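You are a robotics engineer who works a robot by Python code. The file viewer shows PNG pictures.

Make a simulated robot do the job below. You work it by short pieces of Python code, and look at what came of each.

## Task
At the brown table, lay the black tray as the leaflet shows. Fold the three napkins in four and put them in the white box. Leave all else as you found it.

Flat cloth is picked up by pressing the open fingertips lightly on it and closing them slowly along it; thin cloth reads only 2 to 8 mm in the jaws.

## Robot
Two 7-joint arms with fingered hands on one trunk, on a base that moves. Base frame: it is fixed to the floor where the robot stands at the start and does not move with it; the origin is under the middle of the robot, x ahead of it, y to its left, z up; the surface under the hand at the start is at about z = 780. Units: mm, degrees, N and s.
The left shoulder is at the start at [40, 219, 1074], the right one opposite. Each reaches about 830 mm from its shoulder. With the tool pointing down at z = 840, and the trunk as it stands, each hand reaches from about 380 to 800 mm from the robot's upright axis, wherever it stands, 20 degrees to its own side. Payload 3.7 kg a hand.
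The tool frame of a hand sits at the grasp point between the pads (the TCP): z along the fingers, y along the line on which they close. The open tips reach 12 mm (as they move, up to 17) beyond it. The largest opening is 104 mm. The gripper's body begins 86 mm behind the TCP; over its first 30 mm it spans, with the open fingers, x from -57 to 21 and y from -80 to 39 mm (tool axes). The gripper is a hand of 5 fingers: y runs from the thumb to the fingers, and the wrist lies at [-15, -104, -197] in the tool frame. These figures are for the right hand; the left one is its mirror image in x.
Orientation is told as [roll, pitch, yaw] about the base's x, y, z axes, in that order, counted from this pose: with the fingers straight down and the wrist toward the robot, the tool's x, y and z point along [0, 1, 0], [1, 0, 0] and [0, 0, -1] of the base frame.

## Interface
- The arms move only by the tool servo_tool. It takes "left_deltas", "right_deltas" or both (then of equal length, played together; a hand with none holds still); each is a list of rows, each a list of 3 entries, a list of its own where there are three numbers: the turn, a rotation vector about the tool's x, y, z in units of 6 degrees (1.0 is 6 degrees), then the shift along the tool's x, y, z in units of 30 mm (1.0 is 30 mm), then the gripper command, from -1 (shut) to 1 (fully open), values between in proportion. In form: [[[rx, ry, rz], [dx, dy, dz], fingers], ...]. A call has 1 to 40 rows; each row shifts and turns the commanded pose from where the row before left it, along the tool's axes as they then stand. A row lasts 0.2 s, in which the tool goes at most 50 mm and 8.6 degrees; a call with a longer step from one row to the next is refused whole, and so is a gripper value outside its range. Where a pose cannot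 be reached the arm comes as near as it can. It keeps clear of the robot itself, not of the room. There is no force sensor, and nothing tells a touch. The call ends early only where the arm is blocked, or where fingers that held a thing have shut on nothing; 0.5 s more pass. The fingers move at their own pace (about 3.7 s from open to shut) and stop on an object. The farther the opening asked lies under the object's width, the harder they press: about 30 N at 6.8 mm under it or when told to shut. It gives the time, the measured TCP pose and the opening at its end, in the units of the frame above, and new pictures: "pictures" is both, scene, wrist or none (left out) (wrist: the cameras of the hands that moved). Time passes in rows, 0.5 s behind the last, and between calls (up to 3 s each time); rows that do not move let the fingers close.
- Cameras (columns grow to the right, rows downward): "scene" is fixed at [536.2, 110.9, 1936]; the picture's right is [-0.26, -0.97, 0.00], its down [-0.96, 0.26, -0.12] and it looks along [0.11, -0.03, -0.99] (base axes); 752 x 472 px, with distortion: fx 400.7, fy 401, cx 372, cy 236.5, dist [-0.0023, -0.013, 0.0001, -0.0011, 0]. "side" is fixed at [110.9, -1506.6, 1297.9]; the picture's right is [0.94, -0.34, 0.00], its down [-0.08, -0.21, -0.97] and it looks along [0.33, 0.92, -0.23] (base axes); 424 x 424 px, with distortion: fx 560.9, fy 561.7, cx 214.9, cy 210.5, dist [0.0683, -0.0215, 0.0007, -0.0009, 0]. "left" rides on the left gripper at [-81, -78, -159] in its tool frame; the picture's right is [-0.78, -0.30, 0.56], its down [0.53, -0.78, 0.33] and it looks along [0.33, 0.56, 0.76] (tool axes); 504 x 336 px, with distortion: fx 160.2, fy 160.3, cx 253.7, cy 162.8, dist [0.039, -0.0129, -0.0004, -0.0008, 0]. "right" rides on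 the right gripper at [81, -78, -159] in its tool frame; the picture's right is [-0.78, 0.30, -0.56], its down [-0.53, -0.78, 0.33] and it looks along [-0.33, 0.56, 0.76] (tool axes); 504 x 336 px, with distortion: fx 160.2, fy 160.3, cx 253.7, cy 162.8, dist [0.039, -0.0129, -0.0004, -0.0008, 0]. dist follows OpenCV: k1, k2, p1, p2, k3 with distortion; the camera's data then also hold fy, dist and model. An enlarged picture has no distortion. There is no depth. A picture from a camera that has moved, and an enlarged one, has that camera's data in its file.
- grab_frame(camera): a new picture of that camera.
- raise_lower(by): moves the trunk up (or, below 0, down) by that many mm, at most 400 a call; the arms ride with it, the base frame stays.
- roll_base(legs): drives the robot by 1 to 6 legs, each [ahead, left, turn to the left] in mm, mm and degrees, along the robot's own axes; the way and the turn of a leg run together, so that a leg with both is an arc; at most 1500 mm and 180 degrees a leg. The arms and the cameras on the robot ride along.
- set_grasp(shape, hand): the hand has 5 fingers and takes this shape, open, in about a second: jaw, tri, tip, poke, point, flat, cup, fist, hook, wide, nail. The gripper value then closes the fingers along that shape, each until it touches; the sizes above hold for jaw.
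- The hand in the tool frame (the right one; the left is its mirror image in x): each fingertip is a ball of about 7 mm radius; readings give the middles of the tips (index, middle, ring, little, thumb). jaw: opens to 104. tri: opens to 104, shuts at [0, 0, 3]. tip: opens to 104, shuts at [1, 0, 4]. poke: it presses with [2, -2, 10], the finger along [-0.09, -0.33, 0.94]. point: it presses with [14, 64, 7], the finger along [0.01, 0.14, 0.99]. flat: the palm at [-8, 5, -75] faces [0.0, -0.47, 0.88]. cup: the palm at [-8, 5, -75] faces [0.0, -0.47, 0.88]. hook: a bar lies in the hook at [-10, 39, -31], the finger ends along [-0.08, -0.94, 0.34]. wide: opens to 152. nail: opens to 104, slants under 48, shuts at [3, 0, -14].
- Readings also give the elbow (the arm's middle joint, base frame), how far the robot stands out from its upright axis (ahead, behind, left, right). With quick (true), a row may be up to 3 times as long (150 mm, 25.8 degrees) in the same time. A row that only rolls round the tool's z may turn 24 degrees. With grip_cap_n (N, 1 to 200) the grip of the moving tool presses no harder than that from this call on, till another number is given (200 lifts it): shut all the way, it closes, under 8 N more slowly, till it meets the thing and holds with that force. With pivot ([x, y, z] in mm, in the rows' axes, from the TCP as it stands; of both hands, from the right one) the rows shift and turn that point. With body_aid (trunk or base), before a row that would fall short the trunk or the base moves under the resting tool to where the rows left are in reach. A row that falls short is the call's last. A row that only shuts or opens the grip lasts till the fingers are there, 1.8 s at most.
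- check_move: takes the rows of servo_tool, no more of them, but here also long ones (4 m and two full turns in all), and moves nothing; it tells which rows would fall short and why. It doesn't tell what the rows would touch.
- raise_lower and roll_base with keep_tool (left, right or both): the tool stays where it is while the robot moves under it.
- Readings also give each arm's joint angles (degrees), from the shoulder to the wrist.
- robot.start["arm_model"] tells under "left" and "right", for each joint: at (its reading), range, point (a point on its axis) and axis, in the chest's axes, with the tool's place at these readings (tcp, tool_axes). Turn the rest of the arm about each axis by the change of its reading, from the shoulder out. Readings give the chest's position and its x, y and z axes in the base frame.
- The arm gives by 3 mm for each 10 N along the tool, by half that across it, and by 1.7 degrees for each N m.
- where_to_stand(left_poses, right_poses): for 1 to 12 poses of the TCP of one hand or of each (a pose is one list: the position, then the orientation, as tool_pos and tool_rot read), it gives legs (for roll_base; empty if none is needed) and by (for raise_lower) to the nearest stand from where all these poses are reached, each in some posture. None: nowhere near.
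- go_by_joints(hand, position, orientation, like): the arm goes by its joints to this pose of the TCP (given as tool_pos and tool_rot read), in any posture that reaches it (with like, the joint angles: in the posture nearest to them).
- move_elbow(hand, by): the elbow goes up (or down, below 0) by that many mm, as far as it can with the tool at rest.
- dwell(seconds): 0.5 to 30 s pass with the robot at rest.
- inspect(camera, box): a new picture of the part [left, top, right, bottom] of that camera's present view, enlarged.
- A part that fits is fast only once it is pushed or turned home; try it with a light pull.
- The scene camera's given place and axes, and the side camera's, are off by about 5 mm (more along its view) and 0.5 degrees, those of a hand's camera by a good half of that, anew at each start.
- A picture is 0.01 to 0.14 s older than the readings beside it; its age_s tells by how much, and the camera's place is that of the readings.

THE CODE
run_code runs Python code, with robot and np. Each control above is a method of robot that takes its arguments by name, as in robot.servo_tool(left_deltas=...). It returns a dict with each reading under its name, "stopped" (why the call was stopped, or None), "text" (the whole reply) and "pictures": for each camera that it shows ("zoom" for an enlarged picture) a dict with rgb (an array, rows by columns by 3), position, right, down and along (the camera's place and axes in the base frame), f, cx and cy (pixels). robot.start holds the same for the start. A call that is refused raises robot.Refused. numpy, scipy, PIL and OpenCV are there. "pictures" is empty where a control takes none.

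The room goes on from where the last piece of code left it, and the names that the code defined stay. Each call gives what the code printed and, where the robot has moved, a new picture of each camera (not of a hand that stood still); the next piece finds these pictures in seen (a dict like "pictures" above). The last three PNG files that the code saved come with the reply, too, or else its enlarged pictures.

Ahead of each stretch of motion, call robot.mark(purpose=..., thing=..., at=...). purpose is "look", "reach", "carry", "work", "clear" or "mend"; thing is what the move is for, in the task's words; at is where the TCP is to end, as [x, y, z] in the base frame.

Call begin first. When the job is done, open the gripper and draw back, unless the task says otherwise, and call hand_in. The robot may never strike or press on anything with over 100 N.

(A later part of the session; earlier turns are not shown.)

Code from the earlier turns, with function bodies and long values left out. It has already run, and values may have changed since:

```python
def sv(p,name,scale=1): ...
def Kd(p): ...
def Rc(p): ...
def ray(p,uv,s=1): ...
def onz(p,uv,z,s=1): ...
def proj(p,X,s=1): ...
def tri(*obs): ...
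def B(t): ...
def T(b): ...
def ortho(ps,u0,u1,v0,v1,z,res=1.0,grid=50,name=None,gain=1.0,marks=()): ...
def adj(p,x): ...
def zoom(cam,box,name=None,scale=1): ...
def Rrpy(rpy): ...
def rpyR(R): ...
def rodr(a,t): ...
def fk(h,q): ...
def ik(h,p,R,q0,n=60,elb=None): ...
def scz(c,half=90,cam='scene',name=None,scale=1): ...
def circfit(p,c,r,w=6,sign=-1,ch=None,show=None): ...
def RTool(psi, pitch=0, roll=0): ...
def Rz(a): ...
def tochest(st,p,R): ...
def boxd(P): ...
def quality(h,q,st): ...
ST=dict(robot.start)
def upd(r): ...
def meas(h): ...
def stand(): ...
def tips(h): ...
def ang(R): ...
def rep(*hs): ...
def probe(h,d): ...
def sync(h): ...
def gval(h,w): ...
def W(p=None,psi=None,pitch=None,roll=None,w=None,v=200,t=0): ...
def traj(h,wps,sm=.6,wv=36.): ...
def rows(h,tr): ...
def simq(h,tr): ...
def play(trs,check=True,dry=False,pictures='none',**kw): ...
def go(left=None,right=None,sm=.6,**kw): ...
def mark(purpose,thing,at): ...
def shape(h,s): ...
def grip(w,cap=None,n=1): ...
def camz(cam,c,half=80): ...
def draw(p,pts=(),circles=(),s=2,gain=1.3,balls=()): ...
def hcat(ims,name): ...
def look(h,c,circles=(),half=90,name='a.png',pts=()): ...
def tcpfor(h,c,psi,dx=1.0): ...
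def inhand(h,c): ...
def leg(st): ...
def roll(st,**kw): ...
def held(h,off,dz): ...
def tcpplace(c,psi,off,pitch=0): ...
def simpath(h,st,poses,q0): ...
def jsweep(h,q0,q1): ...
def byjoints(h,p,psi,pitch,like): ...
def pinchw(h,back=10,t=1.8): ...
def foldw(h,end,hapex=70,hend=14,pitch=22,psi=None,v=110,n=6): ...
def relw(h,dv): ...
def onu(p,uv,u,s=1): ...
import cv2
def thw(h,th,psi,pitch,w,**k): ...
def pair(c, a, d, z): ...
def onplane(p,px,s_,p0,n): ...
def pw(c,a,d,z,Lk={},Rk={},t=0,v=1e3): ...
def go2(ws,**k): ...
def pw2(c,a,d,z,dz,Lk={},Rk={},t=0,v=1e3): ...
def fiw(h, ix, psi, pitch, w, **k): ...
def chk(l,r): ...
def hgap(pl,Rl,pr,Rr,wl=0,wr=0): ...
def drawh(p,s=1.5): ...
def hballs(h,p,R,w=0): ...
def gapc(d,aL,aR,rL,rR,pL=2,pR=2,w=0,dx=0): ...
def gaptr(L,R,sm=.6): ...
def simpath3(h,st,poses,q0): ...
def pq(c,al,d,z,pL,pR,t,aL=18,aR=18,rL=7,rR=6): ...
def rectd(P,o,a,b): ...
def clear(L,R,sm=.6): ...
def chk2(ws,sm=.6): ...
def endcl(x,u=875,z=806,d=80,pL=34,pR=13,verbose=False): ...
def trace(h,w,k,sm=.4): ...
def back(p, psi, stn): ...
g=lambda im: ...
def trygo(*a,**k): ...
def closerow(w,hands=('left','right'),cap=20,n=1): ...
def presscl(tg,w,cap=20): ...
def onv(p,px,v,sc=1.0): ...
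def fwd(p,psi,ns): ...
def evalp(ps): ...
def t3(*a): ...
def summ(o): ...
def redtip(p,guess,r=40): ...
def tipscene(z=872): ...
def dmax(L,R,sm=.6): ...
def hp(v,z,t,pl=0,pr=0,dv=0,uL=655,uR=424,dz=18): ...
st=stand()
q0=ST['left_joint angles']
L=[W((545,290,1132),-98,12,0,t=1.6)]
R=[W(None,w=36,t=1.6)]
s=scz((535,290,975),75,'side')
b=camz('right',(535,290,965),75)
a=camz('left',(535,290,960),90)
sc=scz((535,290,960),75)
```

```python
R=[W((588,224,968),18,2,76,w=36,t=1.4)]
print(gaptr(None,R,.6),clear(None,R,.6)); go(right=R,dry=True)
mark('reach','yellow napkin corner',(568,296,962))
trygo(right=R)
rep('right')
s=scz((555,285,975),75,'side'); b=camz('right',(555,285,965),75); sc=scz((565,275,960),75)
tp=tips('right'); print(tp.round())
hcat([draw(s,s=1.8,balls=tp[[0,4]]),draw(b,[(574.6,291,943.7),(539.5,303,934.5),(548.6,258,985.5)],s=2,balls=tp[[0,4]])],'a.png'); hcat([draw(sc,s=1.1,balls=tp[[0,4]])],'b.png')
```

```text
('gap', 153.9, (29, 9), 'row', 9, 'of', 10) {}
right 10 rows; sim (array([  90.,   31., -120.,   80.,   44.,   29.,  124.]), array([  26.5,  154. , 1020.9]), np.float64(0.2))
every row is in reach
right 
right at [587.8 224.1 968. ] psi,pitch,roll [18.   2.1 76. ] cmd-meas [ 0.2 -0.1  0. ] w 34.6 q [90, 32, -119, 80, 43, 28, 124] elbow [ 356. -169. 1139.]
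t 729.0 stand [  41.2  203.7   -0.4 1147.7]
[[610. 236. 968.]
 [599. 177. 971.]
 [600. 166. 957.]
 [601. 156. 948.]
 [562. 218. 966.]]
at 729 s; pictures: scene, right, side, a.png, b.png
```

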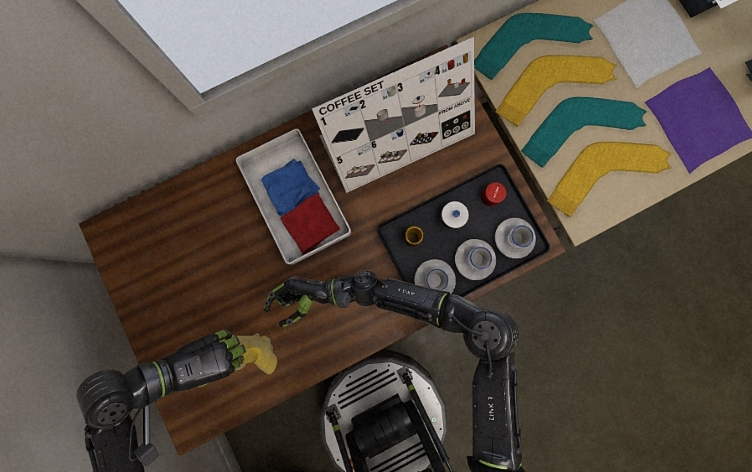

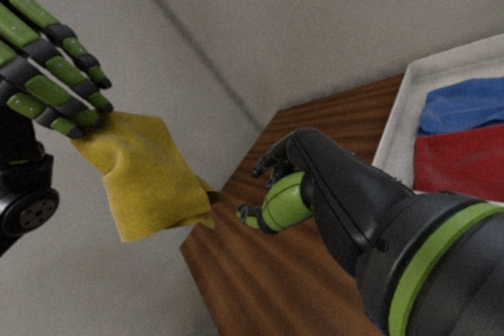

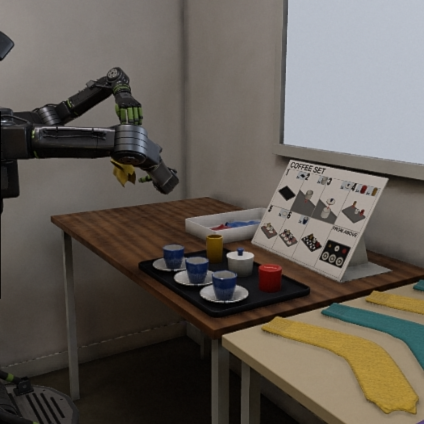

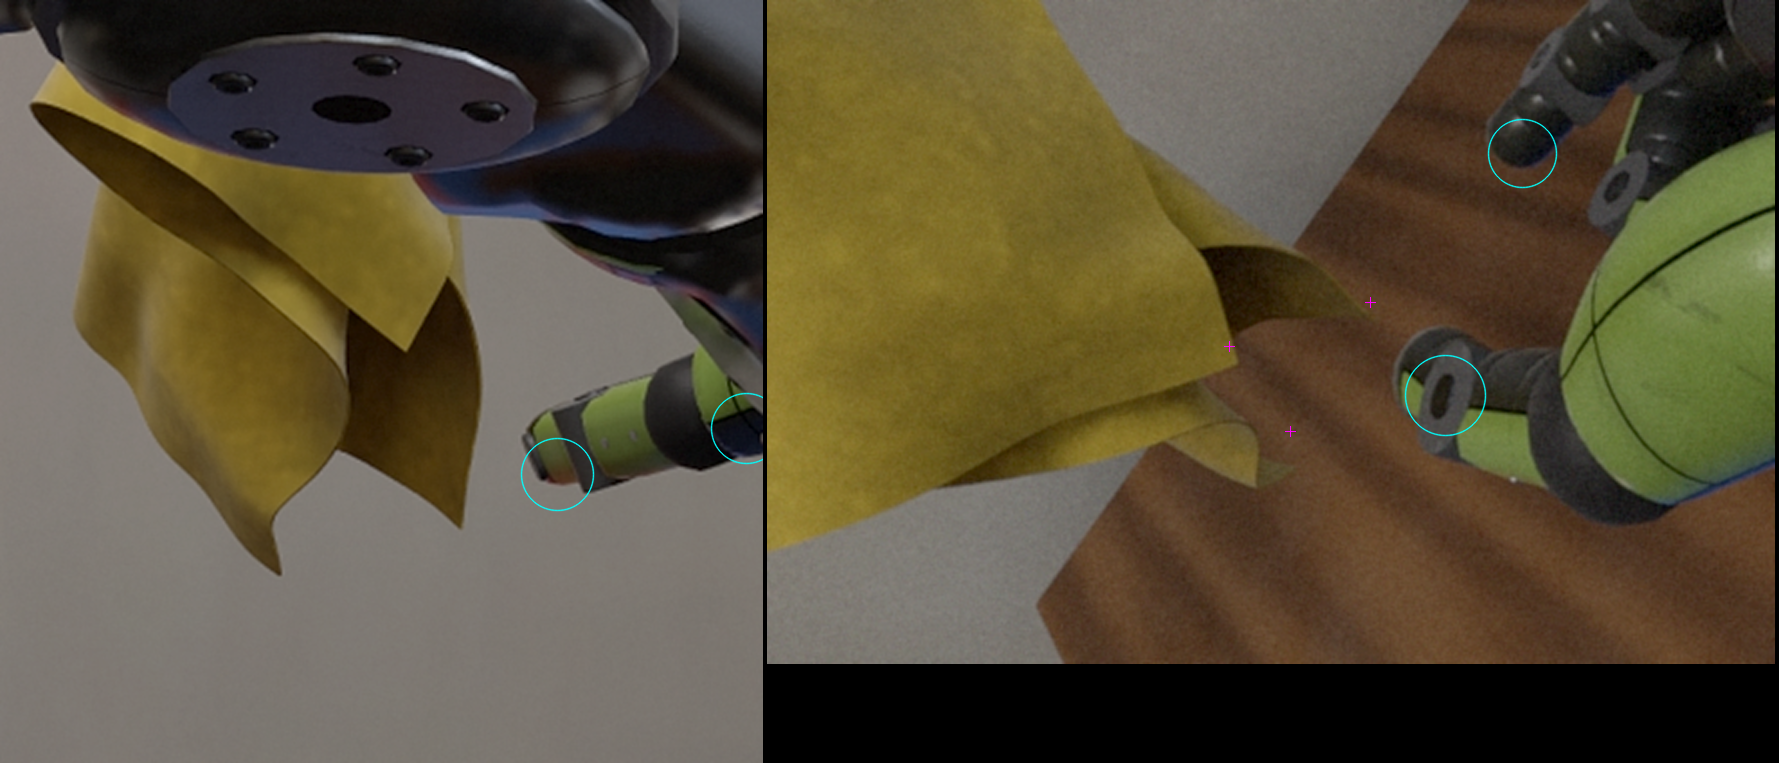

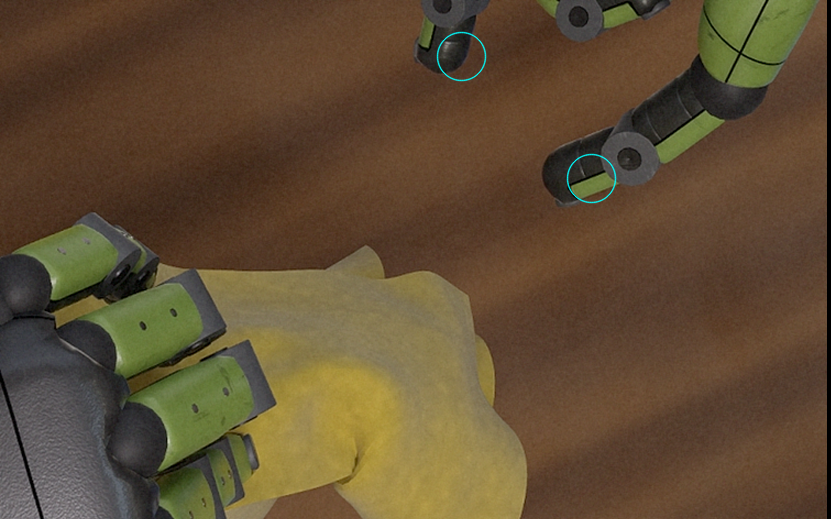

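```python
def curve3(p1,c1,s1_,p2,c2,s2_):
    c2=np.array(c2,float); dd=np.r_[0,np.cumsum(np.linalg.norm(np.diff(c2,axis=0),axis=1))]
    cs=np.c_[np.interp(np.linspace(0,dd[-1],80),dd,c2[:,0]),np.interp(np.linspace(0,dd[-1],80),dd,c2[:,1])]
    out=[]
    for q in c1:
        rs=[t3((p1,q,s1_),(p2,tuple(x),s2_)) for x in cs]; i=int(np.argmin([r[1][0] for r in rs])); out.append((rs[i][0].tolist(),rs[i][1][0],i))
    return out
E=curve3(s,[(461,528),(466,490),(476,430),(481,385),(476,340),(462,300)],1.8,b,[(x-767,y) for x,y in [(1370,318),(1340,290),(1310,266),(1275,250),(1240,246),(1200,250)]],2)
H=curve3(s,[(461,528),(420,497),(380,472),(340,450)],1.8,b,[(x-767,y) for x,y in [(1370,318),(1320,317),(1275,318),(1250,324),(1235,333)]],2)
for x in E+H: print(x)
print('C1',t3((s,(406,351),1.8),(b,(1237-767,365),2)),'C2',t3((s,(280,575),1.8),(b,(1295-767,467),2)),'bulge',t3((s,(345,425),1.8),(b,(1257-767,460),2)),t3((s,(330,350),1.8),(b,(1230-767,424),2)))
print(T(np.array(b['position'])))
```

```text
([571.1, 286.1, 944.4], 0.1, 0)
([571.3, 283.2, 952.3], 0.0, 9)
([571.4, 277.8, 965.2], 0.0, 24)
([570.6, 272.6, 974.8], 0.1, 35)
([568.6, 270.2, 984.4], 0.1, 50)
([564.5, 266.8, 993.0], 0.0, 65)
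([571.1, 286.1, 944.4], 0.1, 0)
([566.0, 293.6, 949.8], 0.1, 24)
([561.1, 301.5, 954.1], 0.1, 46)
([555.4, 307.8, 958.0], 0.1, 67)
C1 (array([546.3, 251.3, 986.2]), [0.8, 0.8]) C2 (array([534. , 288.5, 937.8]), [0.5, 0.5]) bulge (array([533.8, 250.8, 972.3]), [1.8, 1.8]) (array([534.5, 252.6, 983.8]), [5.4, 5.4])
[ 550.8   70.9 1082.8]
at 729 s; pictures: none, as the robot has not moved
```

```python
R=[W((587,251,965),27,7,79,w=31,t=.6),W((567.4,288.7,960),28,8,80,t=.9)]
print(gaptr(None,R,.5)); go(right=R,sm=.5,dry=True)
mark('reach','yellow napkin corner',(567.4,288.7,960))
trygo(right=R,sm=.5)
rep('right')
s=scz((560,285,965),55,'side'); b=camz('right',(560,285,962),55); sc=scz((565,285,960),55)
tp=tips('right'); print(tp.round())
hcat([draw(s,s=1.8,balls=tp[[0,4]]),draw(b,s=2,balls=tp[[0,4]])],'a.png'); hcat([draw(sc,s=1.1,balls=tp[[0,4]])],'b.png')
```

```text
('gap', 140.1, (29, 15), 'row', 9, 'of', 10)
right 10 rows; sim (array([  84.,   20., -118.,   68.,   41.,   40.,  123.]), array([  26.8,  136.1, 1106.8]), np.float64(0.2))
every row is in reach
right 
right at [567.5 289.1 959.6] psi,pitch,roll [28.  8. 80.] cmd-meas [-0.1 -0.4  0.4] w 30.8 q [84, 20, -117, 69, 40, 40, 124] elbow [ 377. -112. 1107.]
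t 731.5 stand [  41.2  203.7   -0.4 1147.7]
[[584. 303. 961.]
 [587. 245. 959.]
 [591. 236. 944.]
 [594. 227. 934.]
 [545. 280. 956.]]
at 732 s; pictures: scene, right, side, a.png, b.png
```

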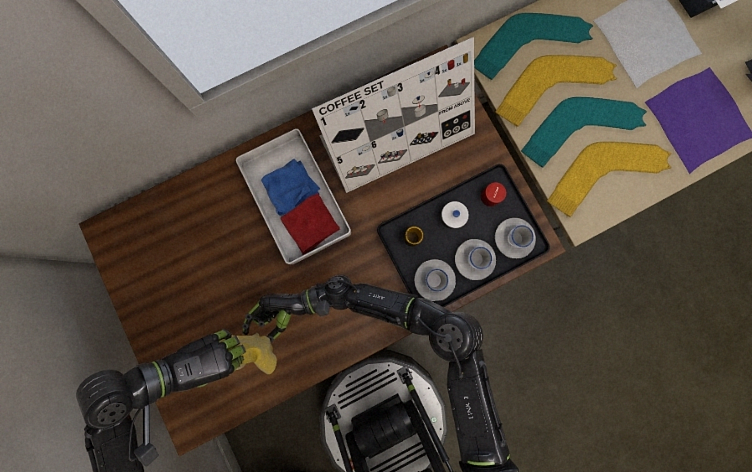

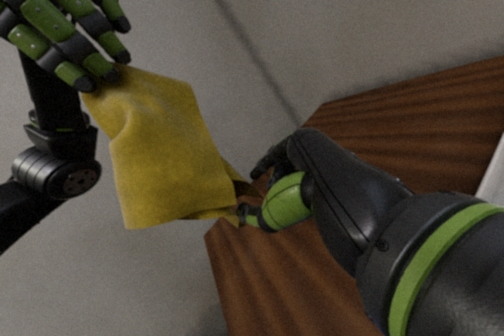

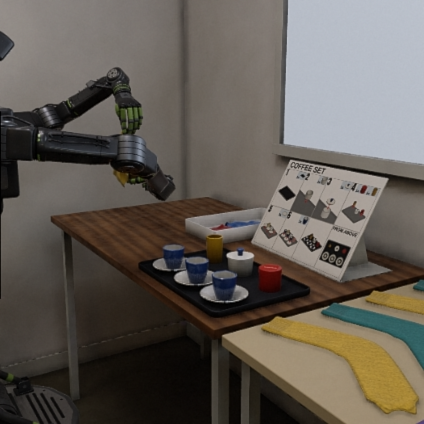

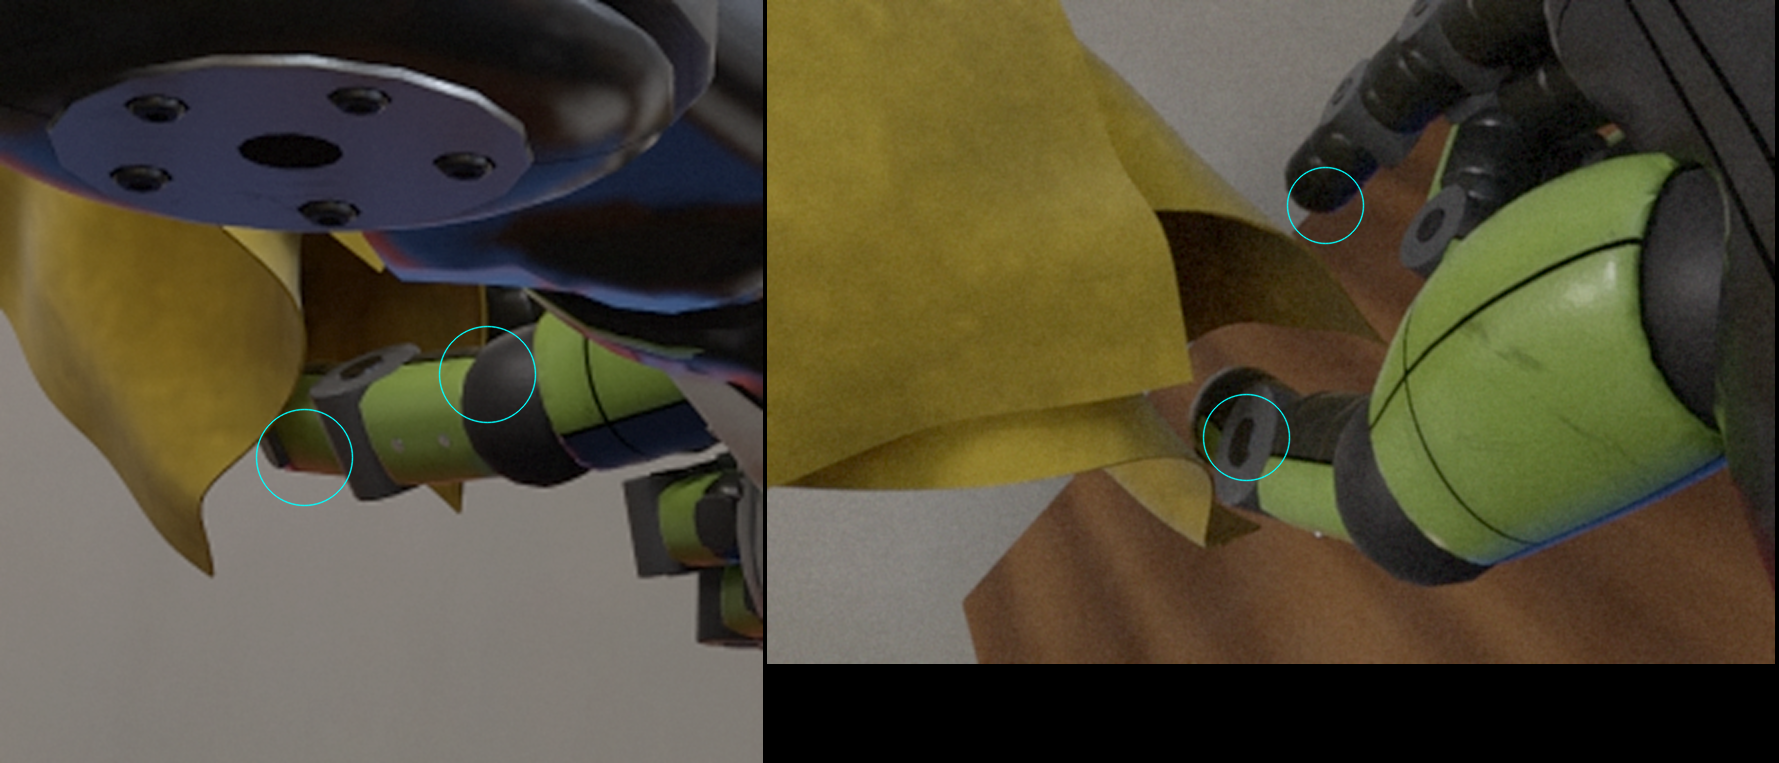

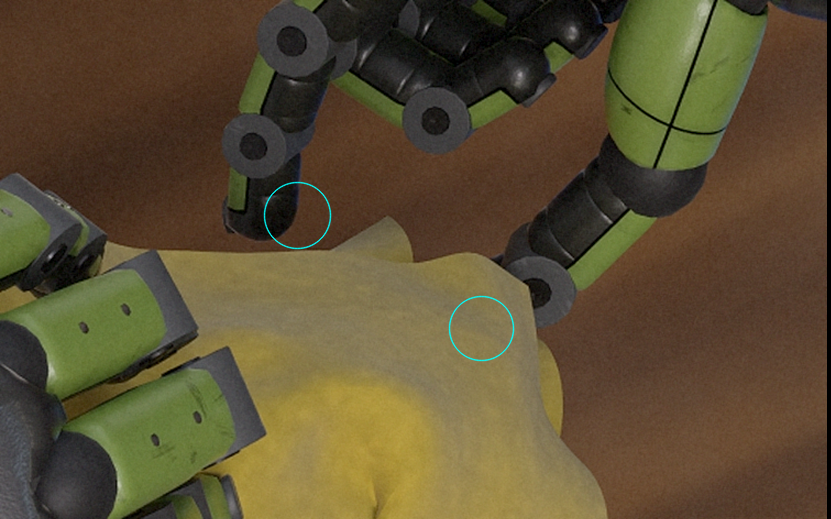

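```python
mark('reach','yellow napkin corner',(567.4,288.7,960))
closerow(0,hands=('right',),cap=12)
rep('right')
s=scz((560,285,965),55,'side'); b=camz('right',(560,285,962),55); sc=scz((565,285,960),55)
tp=tips('right'); print(tp.round())
hcat([draw(s,s=1.8),draw(b,s=2)],'a.png'); hcat([draw(sc,s=1.1)],'b.png')
```

```text
right at [567.7 289.1 959.7] psi,pitch,roll [28.  8. 80.] cmd-meas [-0.3 -0.4  0.3] w 0.0 q [84, 20, -117, 69, 40, 40, 124] elbow [ 376. -113. 1107.]
t 733.0 stand [  41.2  203.7   -0.4 1147.5]
[[570. 295. 962.]
 [587. 245. 959.]
 [591. 236. 944.]
 [595. 227. 934.]
 [557. 288. 958.]]
at 734 s; pictures: scene, right, side, a.png, b.png
```

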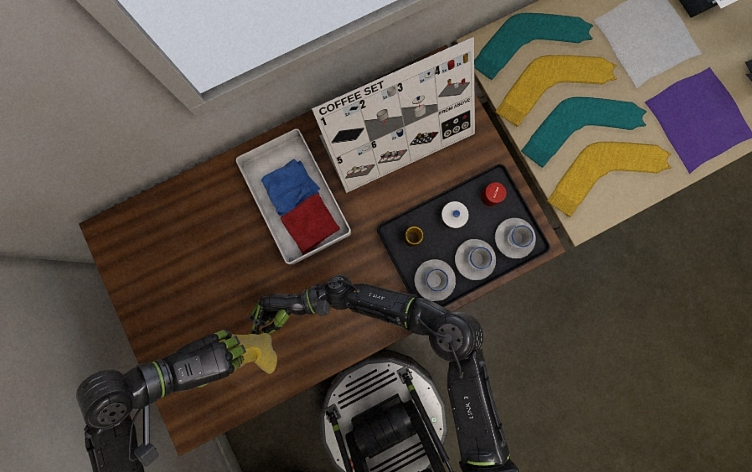

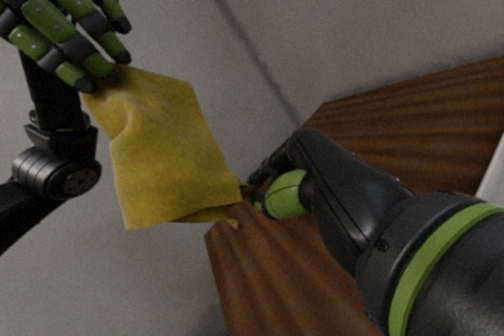

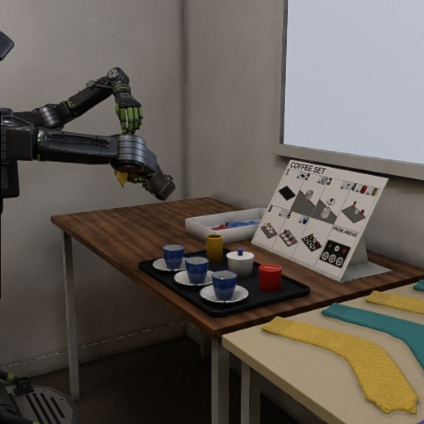

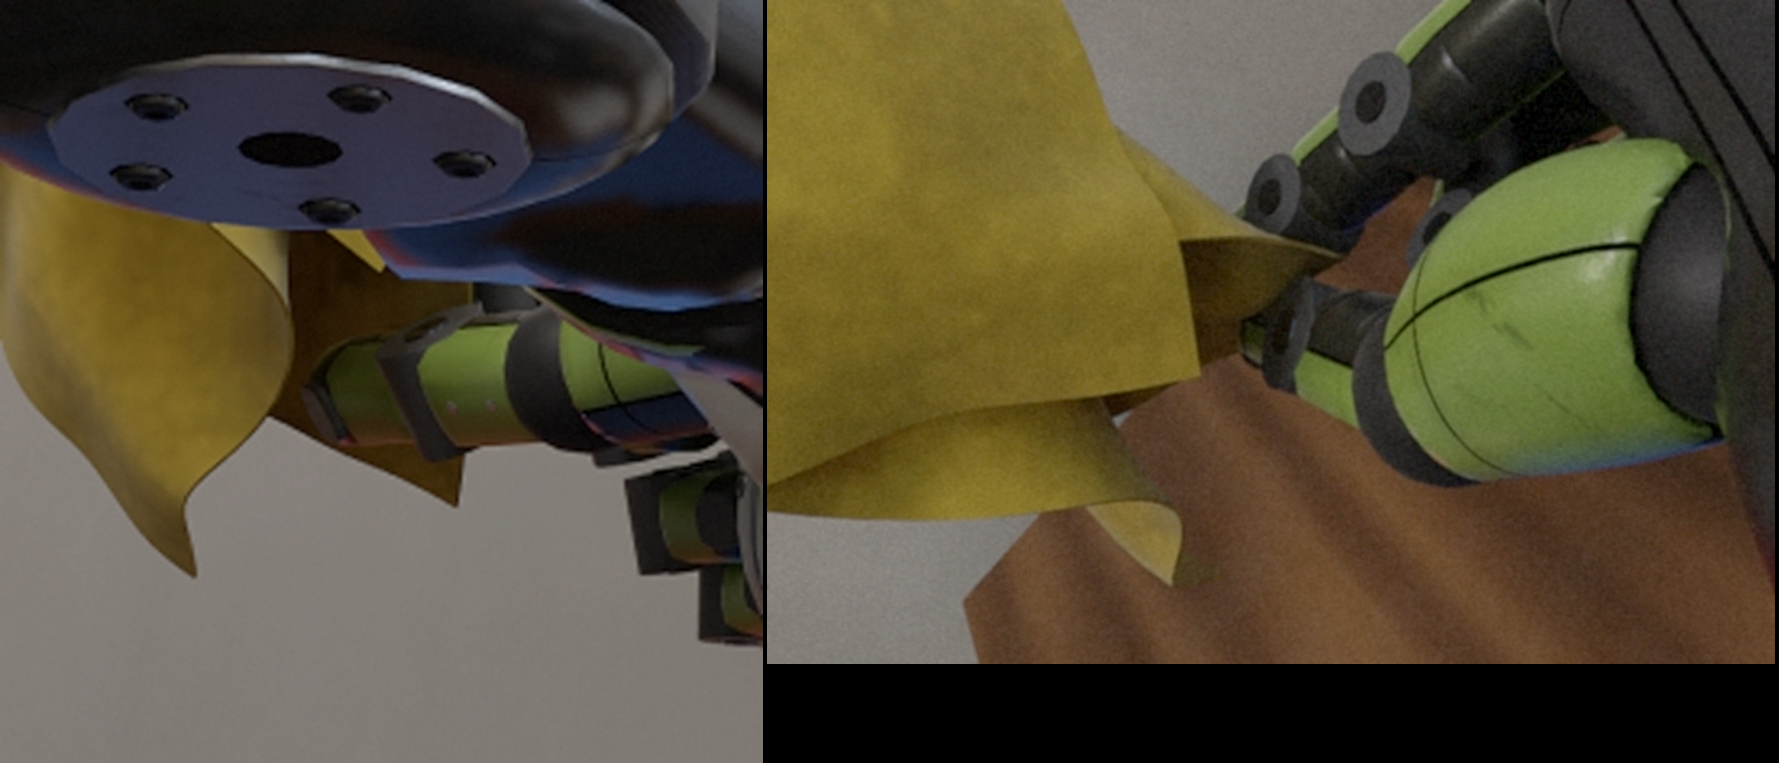

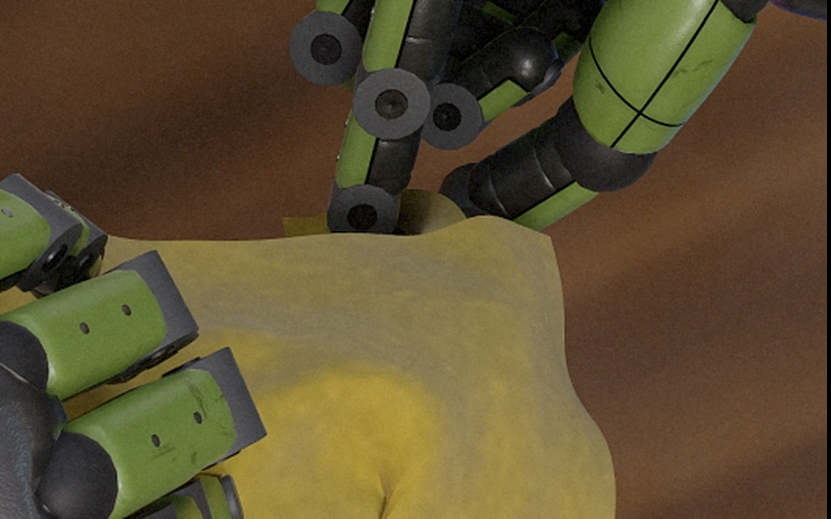

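```python
L=[W((535,392,1112),-86,12,0,t=1.7),W((535,402,1108),-84,12,0,w=22,t=.9),W((560,440,1060),-80,10,-15,w=40,t=1.4)]
R=[W((548,264,1052),50,4,45,t=1.7),W((535,258,1078),58,3,32,t=.9),W((462,232,1122),82,0,0,t=1.6)]
print(gaptr(L,R,.6),dmax(L,R)); go(left=L,right=R,dry=True)
print(simpath3('right',stand(),[(567,289,960,28,8,80),(548,264,1052,50,4,45),(535,258,1078,58,3,32),(462,232,1122,82,0,0)],ST['right_joint angles']))
```

```text
('gap', 81.5, (13, 13), 'row', 14, 'of', 24) [171, 165, 155, 146, 138, 133, 131, 132, 135, 139, 142, 143, 144, 147, 151, 159, 169, 180, 193, 208, 221, 231, 237, 238]
left 24 rows; sim (array([ 82.,  43., -56.,  59., 119., -99., -51.]), array([  15.5,  150.5, 1127.5]), np.float64(0.3))
right 24 rows; sim (array([ 147.,   11., -137.,   94.,   -0.,   43.,  126.]), array([   7.6,   88.7, 1109.7]), np.float64(0.3))
every row is in reach
left 
[([84, 20, -117, 68, 40, 40, 124], [30, 136], [379, -112, 1105], 0.0), ([117, 12, -137, 70, 20, 48, 141], [10, 116], [363, -73, 1277], 0.0), ([126, 9, -139, 72, 14, 50, 140], [8, 104], [343, -57, 1319], 0.2), ([147, 11, -137, 94, 0, 43, 126], [10, 89], [260, -68, 1404], 0.0)]
at 734 s; pictures: scene, side
```

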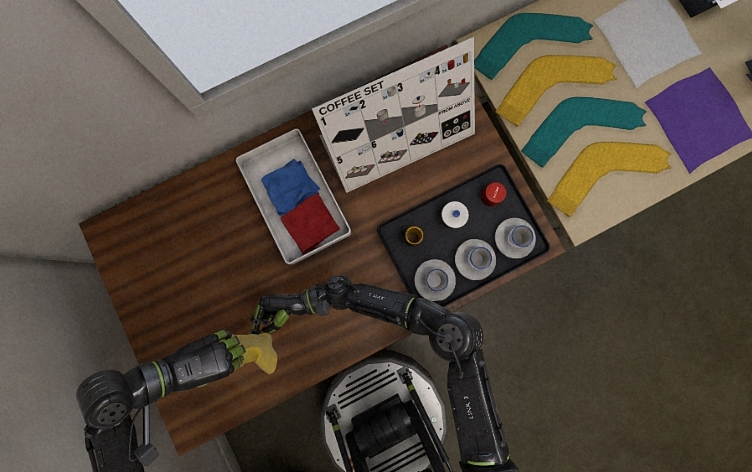

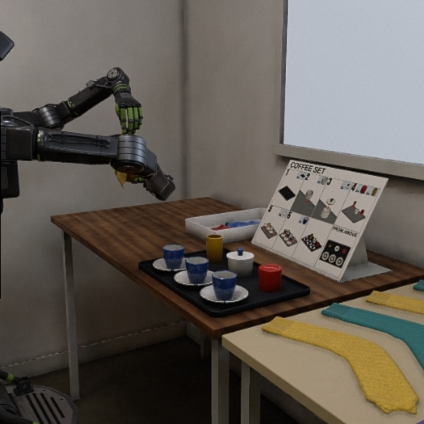

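```python
L=[W((535,392,1108),-86,12,0,t=1.7),W((535,400,1102),-84,12,0,w=22,t=.9),W((570,440,1050),-80,10,-15,w=40,t=1.4)]
R=[W((545,264,1052),42,4,45,t=1.7),W((532,258,1078),48,3,32,t=.9),W((468,225,1120),68,0,0,t=1.6)]
print(gaptr(L,R,.6),dmax(L,R)); go(left=L,right=R,dry=True)
mark('work','yellow napkin',(468,225,1120))
trygo(left=L,right=R)
rep()
s=scz((470,230,950),200,'side'); b=camz('right',(468,225,1080),70); a=camz('left',(470,230,930),200); sc=scz((470,230,950),130)
hcat([draw(s,s=1.8),draw(a,s=2)],'a.png'); hcat([draw(b,s=1.6),draw(sc,s=1.1)],'b.png')
```

```text
('gap', 83.0, (13, 13), 'row', 14, 'of', 24) [171, 164, 155, 144, 136, 131, 129, 129, 133, 137, 140, 141, 142, 144, 150, 158, 171, 184, 199, 215, 230, 241, 247, 248]
left 24 rows; sim (array([  82.,   41.,  -57.,   56.,  118., -100.,  -53.]), array([  15.4,  150.5, 1125.8]), np.float64(0.2))
right 24 rows; sim (array([ 154.,    8., -144.,   99.,    5.,   35.,  134.]), array([   3. ,   78.6, 1109.5]), np.float64(0.3))
every row is in reach
left 
left at [ 570.1  439.9 1050.2] psi,pitch,roll [-80.2   9.9 -15.1] cmd-meas [-0.1  0.1 -0.2] w 38.1 q [83, 40, -56, 55, 118, -100, -53] elbow [ 332.  612. 1127.]
right at [ 468.1  225.3 1119.6] psi,pitch,roll [68.1 -0.1  0. ] cmd-meas [-0.1 -0.3  0.4] w 0.0 q [149, 14, -136, 100, -12, 35, 147] elbow [ 247.  -81. 1409.]
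t 740.4 stand [  41.2  203.7   -0.4 1148.1]
at 741 s; pictures: scene, right, left, side, a.png, b.png
```

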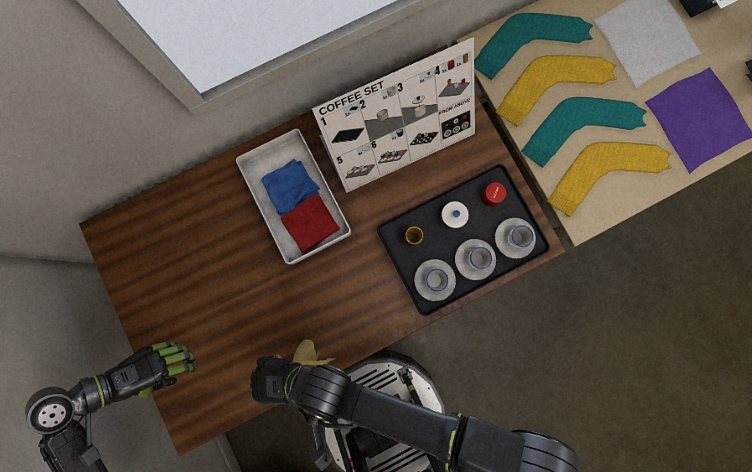

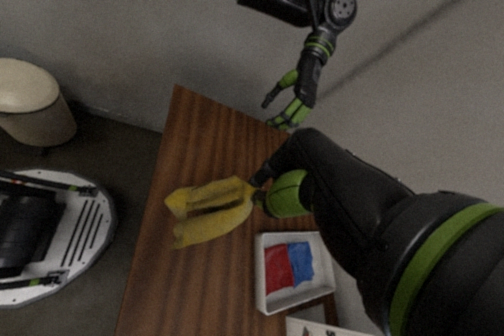

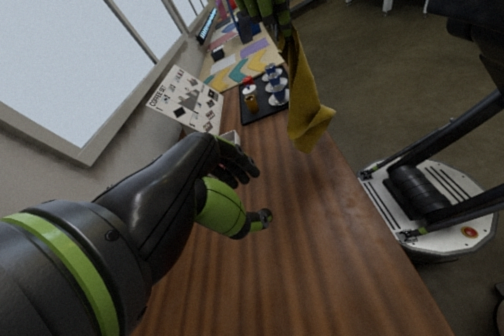

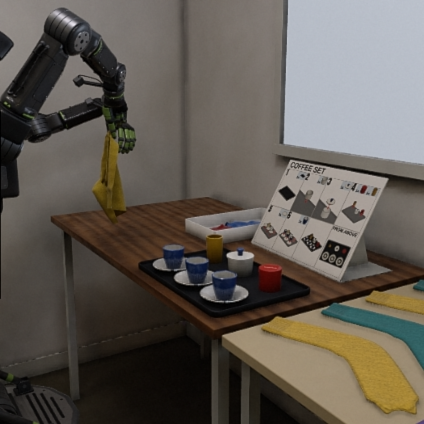

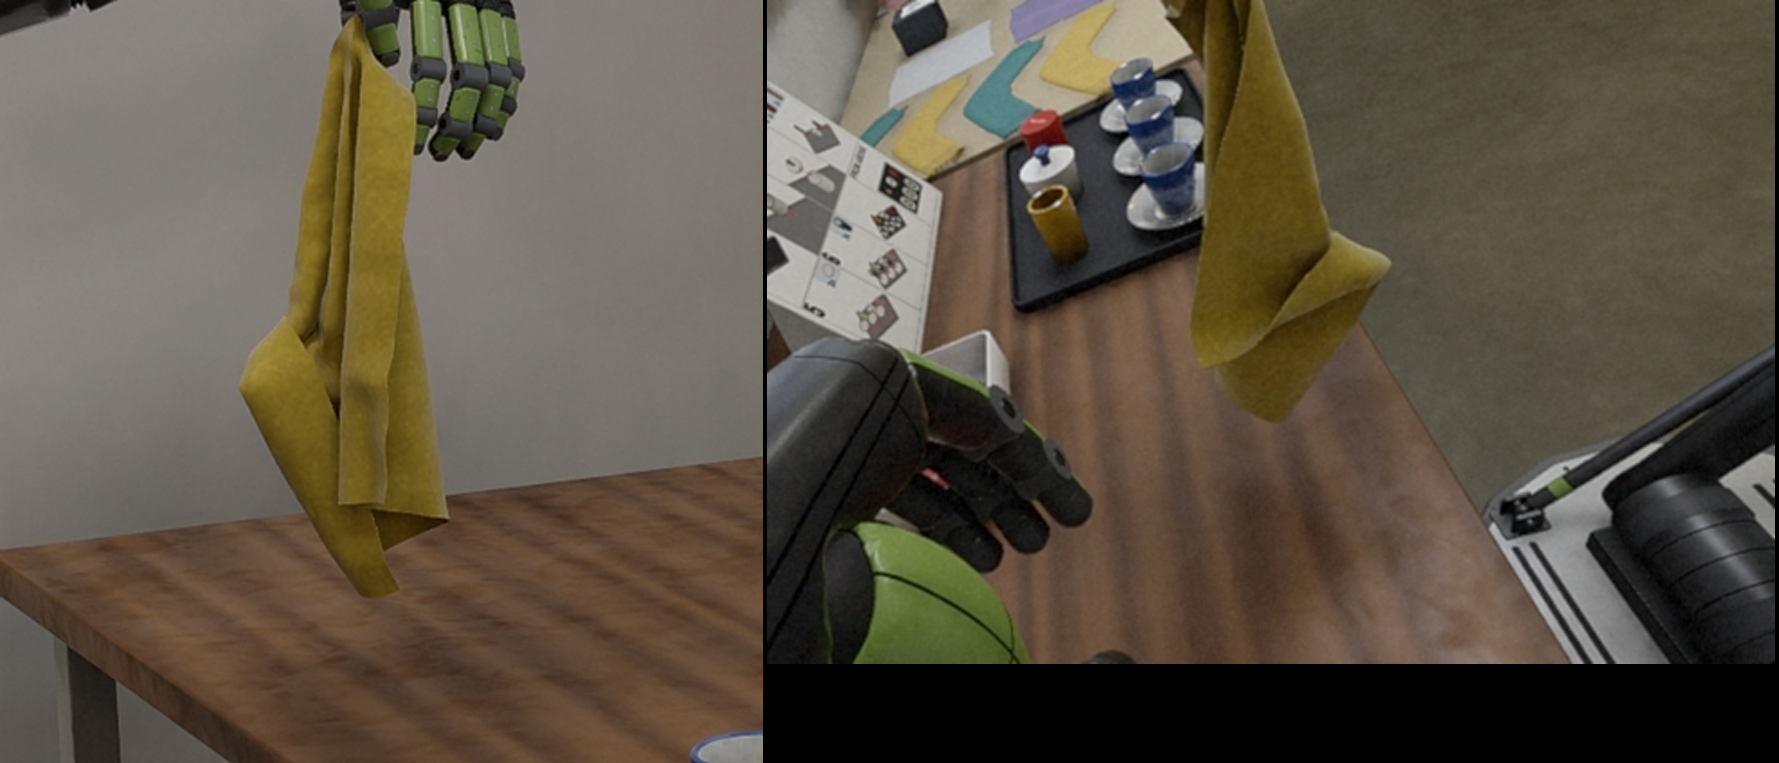

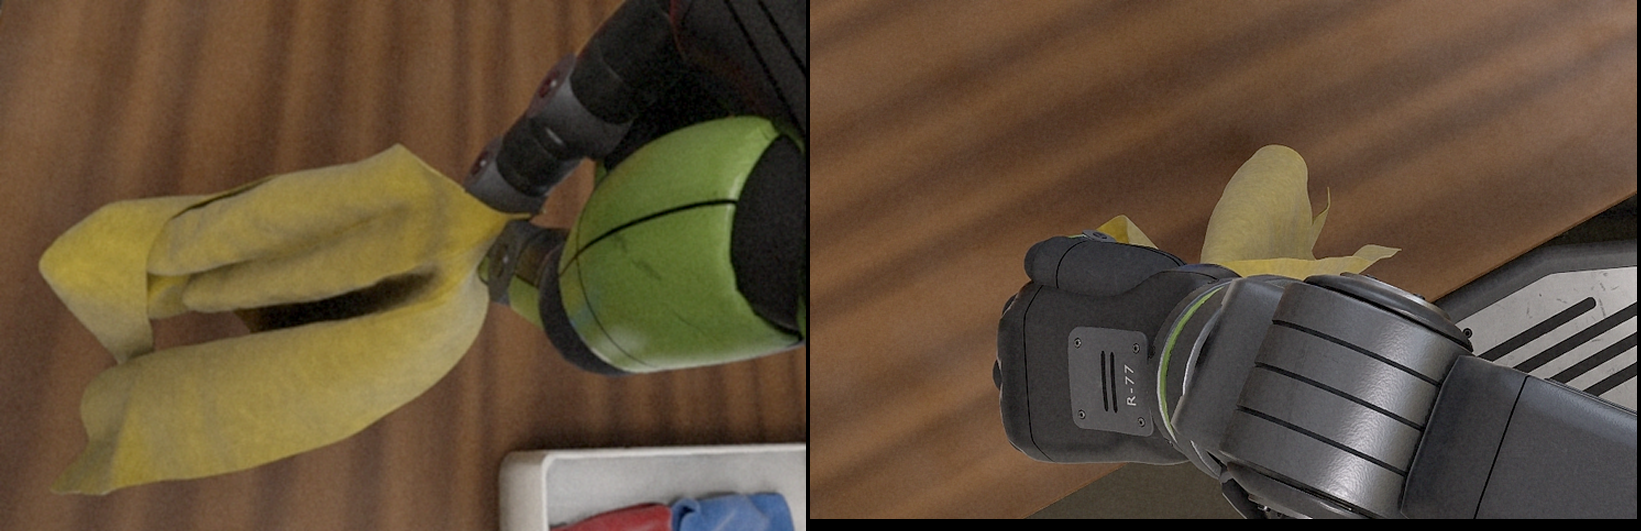

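```python
s=scz((465,225,895),95,'side'); s_top=scz((465,225,1060),90,'side'); a=camz('left',(465,235,890),100); b=camz('right',(460,215,900),100); sc=scz((470,210,880),90)
hcat([draw(s,s=2),draw(s_top,s=2)],'a.png'); hcat([draw(a,s=1.8),draw(b,s=1.8)],'b.png'); hcat([draw(sc,s=1.3)],'c.png')
```

```text
at 744 s; pictures: a.png, b.png, c.png
```

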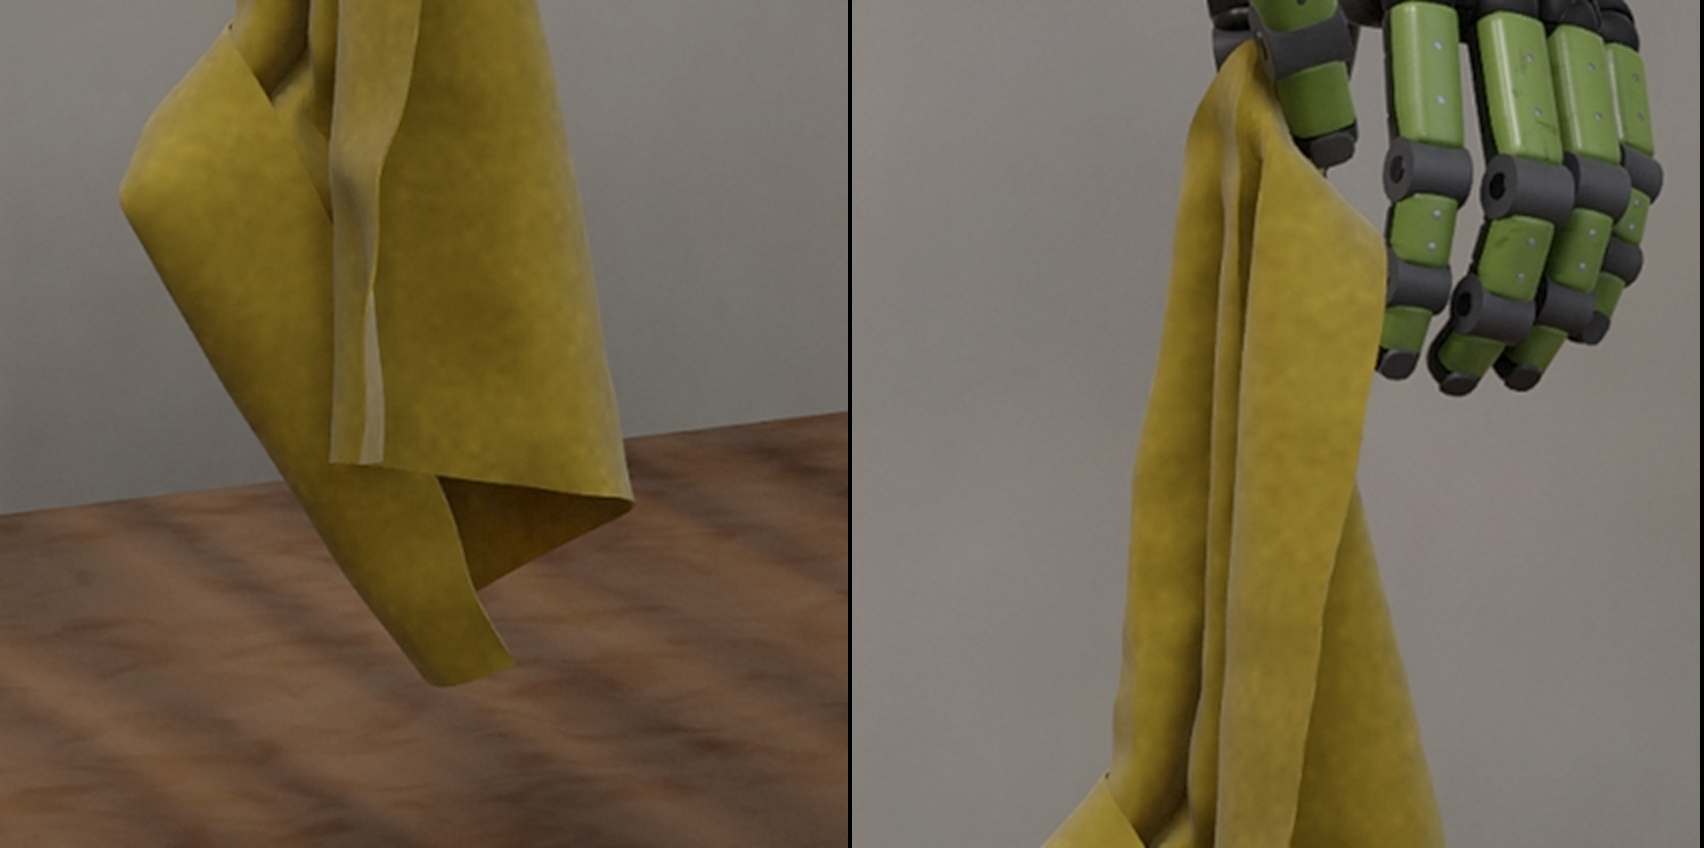

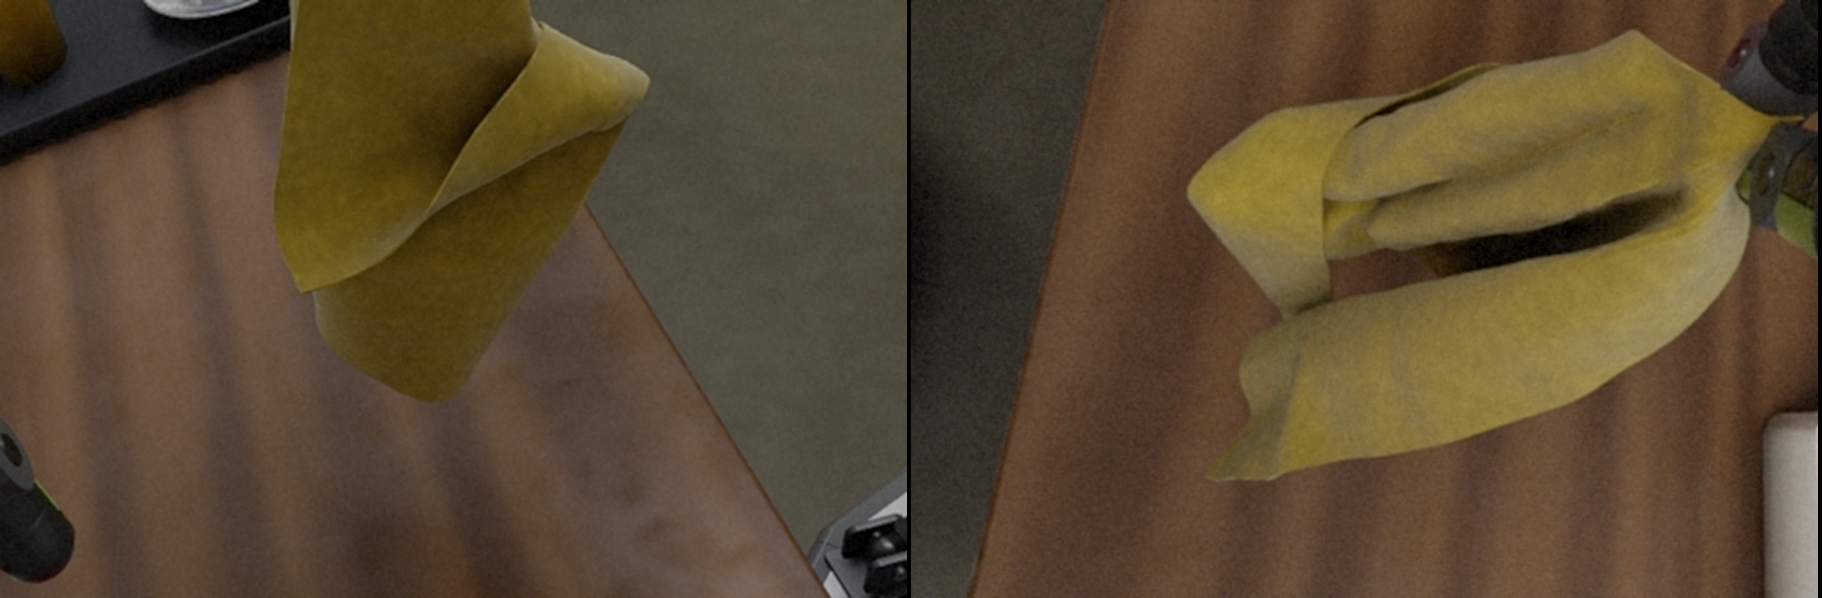

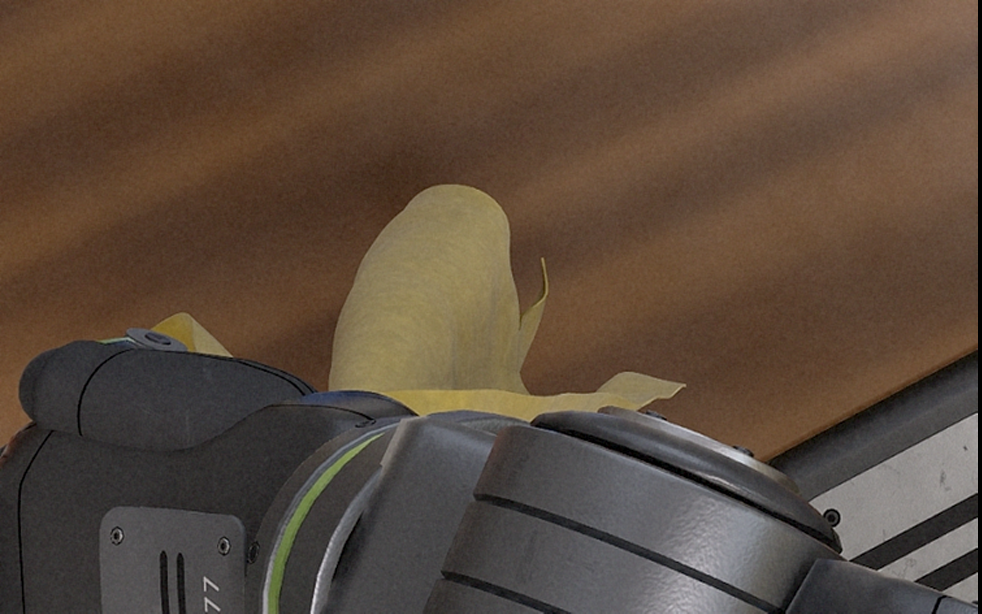

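```python
print('A',t3((s,(360,462),2),(sc,(686,385),1.3),(b,(1207-912,477),1.8)))
print('B',t3((a,(300,292),1.8),(sc,(187,314),1.3)))
print('bottom',t3((s,(514,662),2),(sc,(543,258),1.3)))
print('cuff',t3((s,(121,195),2),(a,(649,82),1.8),(b,(1188-912,190),1.8)))
print('cuff top',t3((s,(230,28),2),(a,(538,22),1.8)))
ims=[]
for k in range(4):
    x=camz('left',(470,265,890),60); y=scz((470,265,890),60)
    ims.append(np.vstack([draw(x,s=.9)[:,:450],cv2.resize(draw(y,s=1),(450,282))]))
    print(x.get('age_s'))
hcat(ims,'a.png')
```

```text
A (array([424.5, 164.4, 902.2]), [1.9, 1.5, 3.1])
B (array([512. , 270.1, 950.4]), [0.8, 0.8])
bottom (array([472.5, 196.2, 845.3]), [0.0, 0.0])
cuff (array([400.3, 236.6, 951.1]), [1.3, 2.2, 3.4])
cuff top (array([430.2, 238.6, 985.9]), [1.2, 1.2])
0.041
0.041
0.041
0.041
at 744 s; pictures: a.png
```

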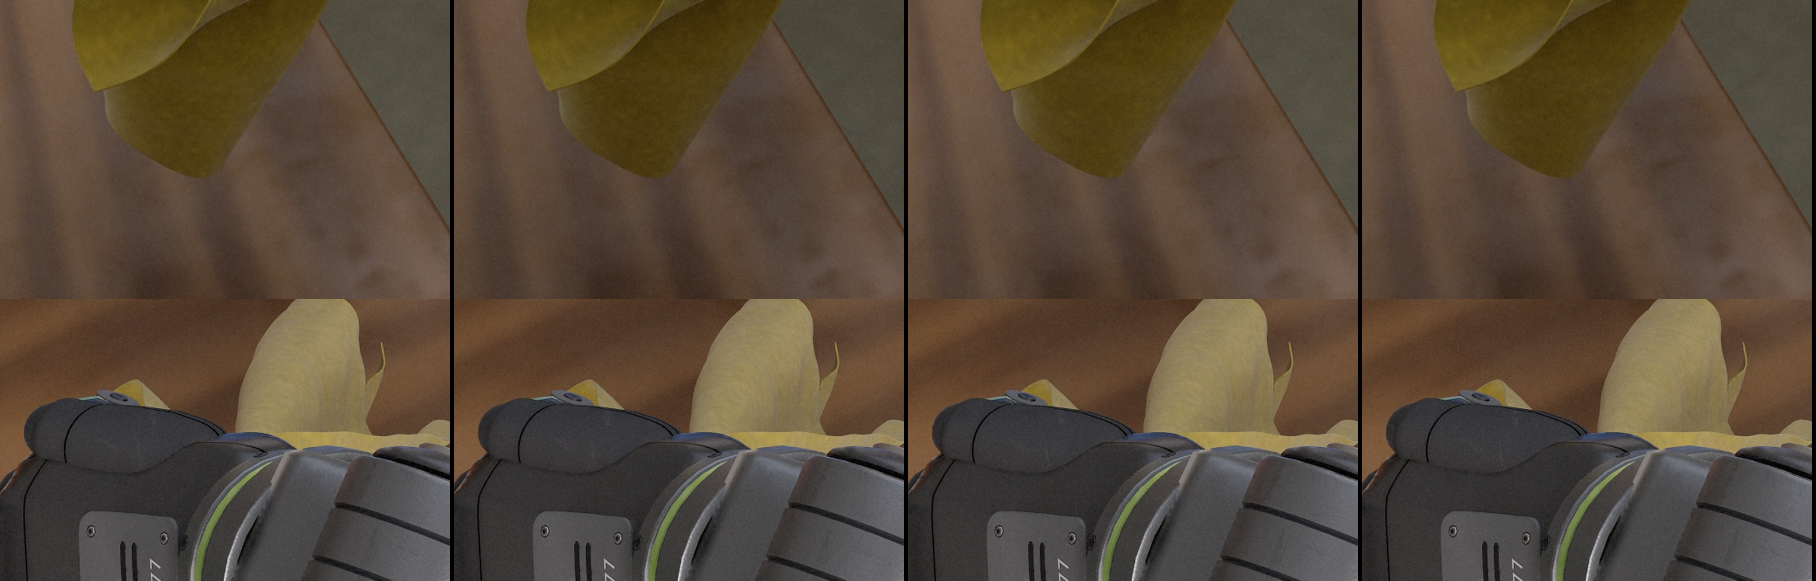

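```python
Hh=curve3(a,[(380,262),(425,215),(455,165),(480,125),(510,85),(538,35)],1.8,b,[(x-912,y) for x,y in [(1325,190),(1335,150),(1360,120),(1400,97),(1450,75),(1480,64),(1500,65)]],1.8)
for x in Hh: print(x)
Ee=curve3(a,[(300,292),(288,262),(274,220),(280,150)],1.8,sc,[(187,314),(170,316),(150,327)],1.3)
for x in Ee: print('e',x)
Ee=curve3(a,[(300,292),(330,284),(355,275),(380,262),(400,243)],1.8,sc,[(187,314),(210,335),(232,357)],1.3)
for x in Ee: print('h',x)
a3=camz('left',(490,262,1030),130); sc3=scz((505,268,955),35)
Bc=np.array([512,270,950.4])
hcat([draw(a3,[Bc],s=1.8),draw(sc3,[Bc],s=1.1)],'a.png')
```

```text
([484.6, 281.7, 959.1], 6.1, 79)
([475.3, 279.4, 970.5], 0.9, 79)
([466.0, 275.9, 981.0], 0.1, 74)
([457.1, 270.9, 986.4], 0.1, 65)
([447.1, 264.6, 990.2], 0.1, 53)
([437.1, 257.6, 996.6], 0.0, 41)
e ([512.8, 272.9, 953.1], 0.0, 28)
e ([513.4, 270.5, 963.4], 0.0, 32)
e ([513.4, 266.0, 975.8], 0.0, 24)
e ([509.6, 258.5, 991.9], 3.3, 0)
h ([512.0, 270.1, 950.4], 0.8, 0)
h ([504.1, 268.1, 947.5], 0.0, 35)
h ([496.5, 265.9, 945.5], 0.0, 72)
h ([492.0, 265.3, 946.5], 3.1, 79)
h ([488.7, 264.6, 950.3], 6.6, 79)
at 744 s; pictures: a.png
```

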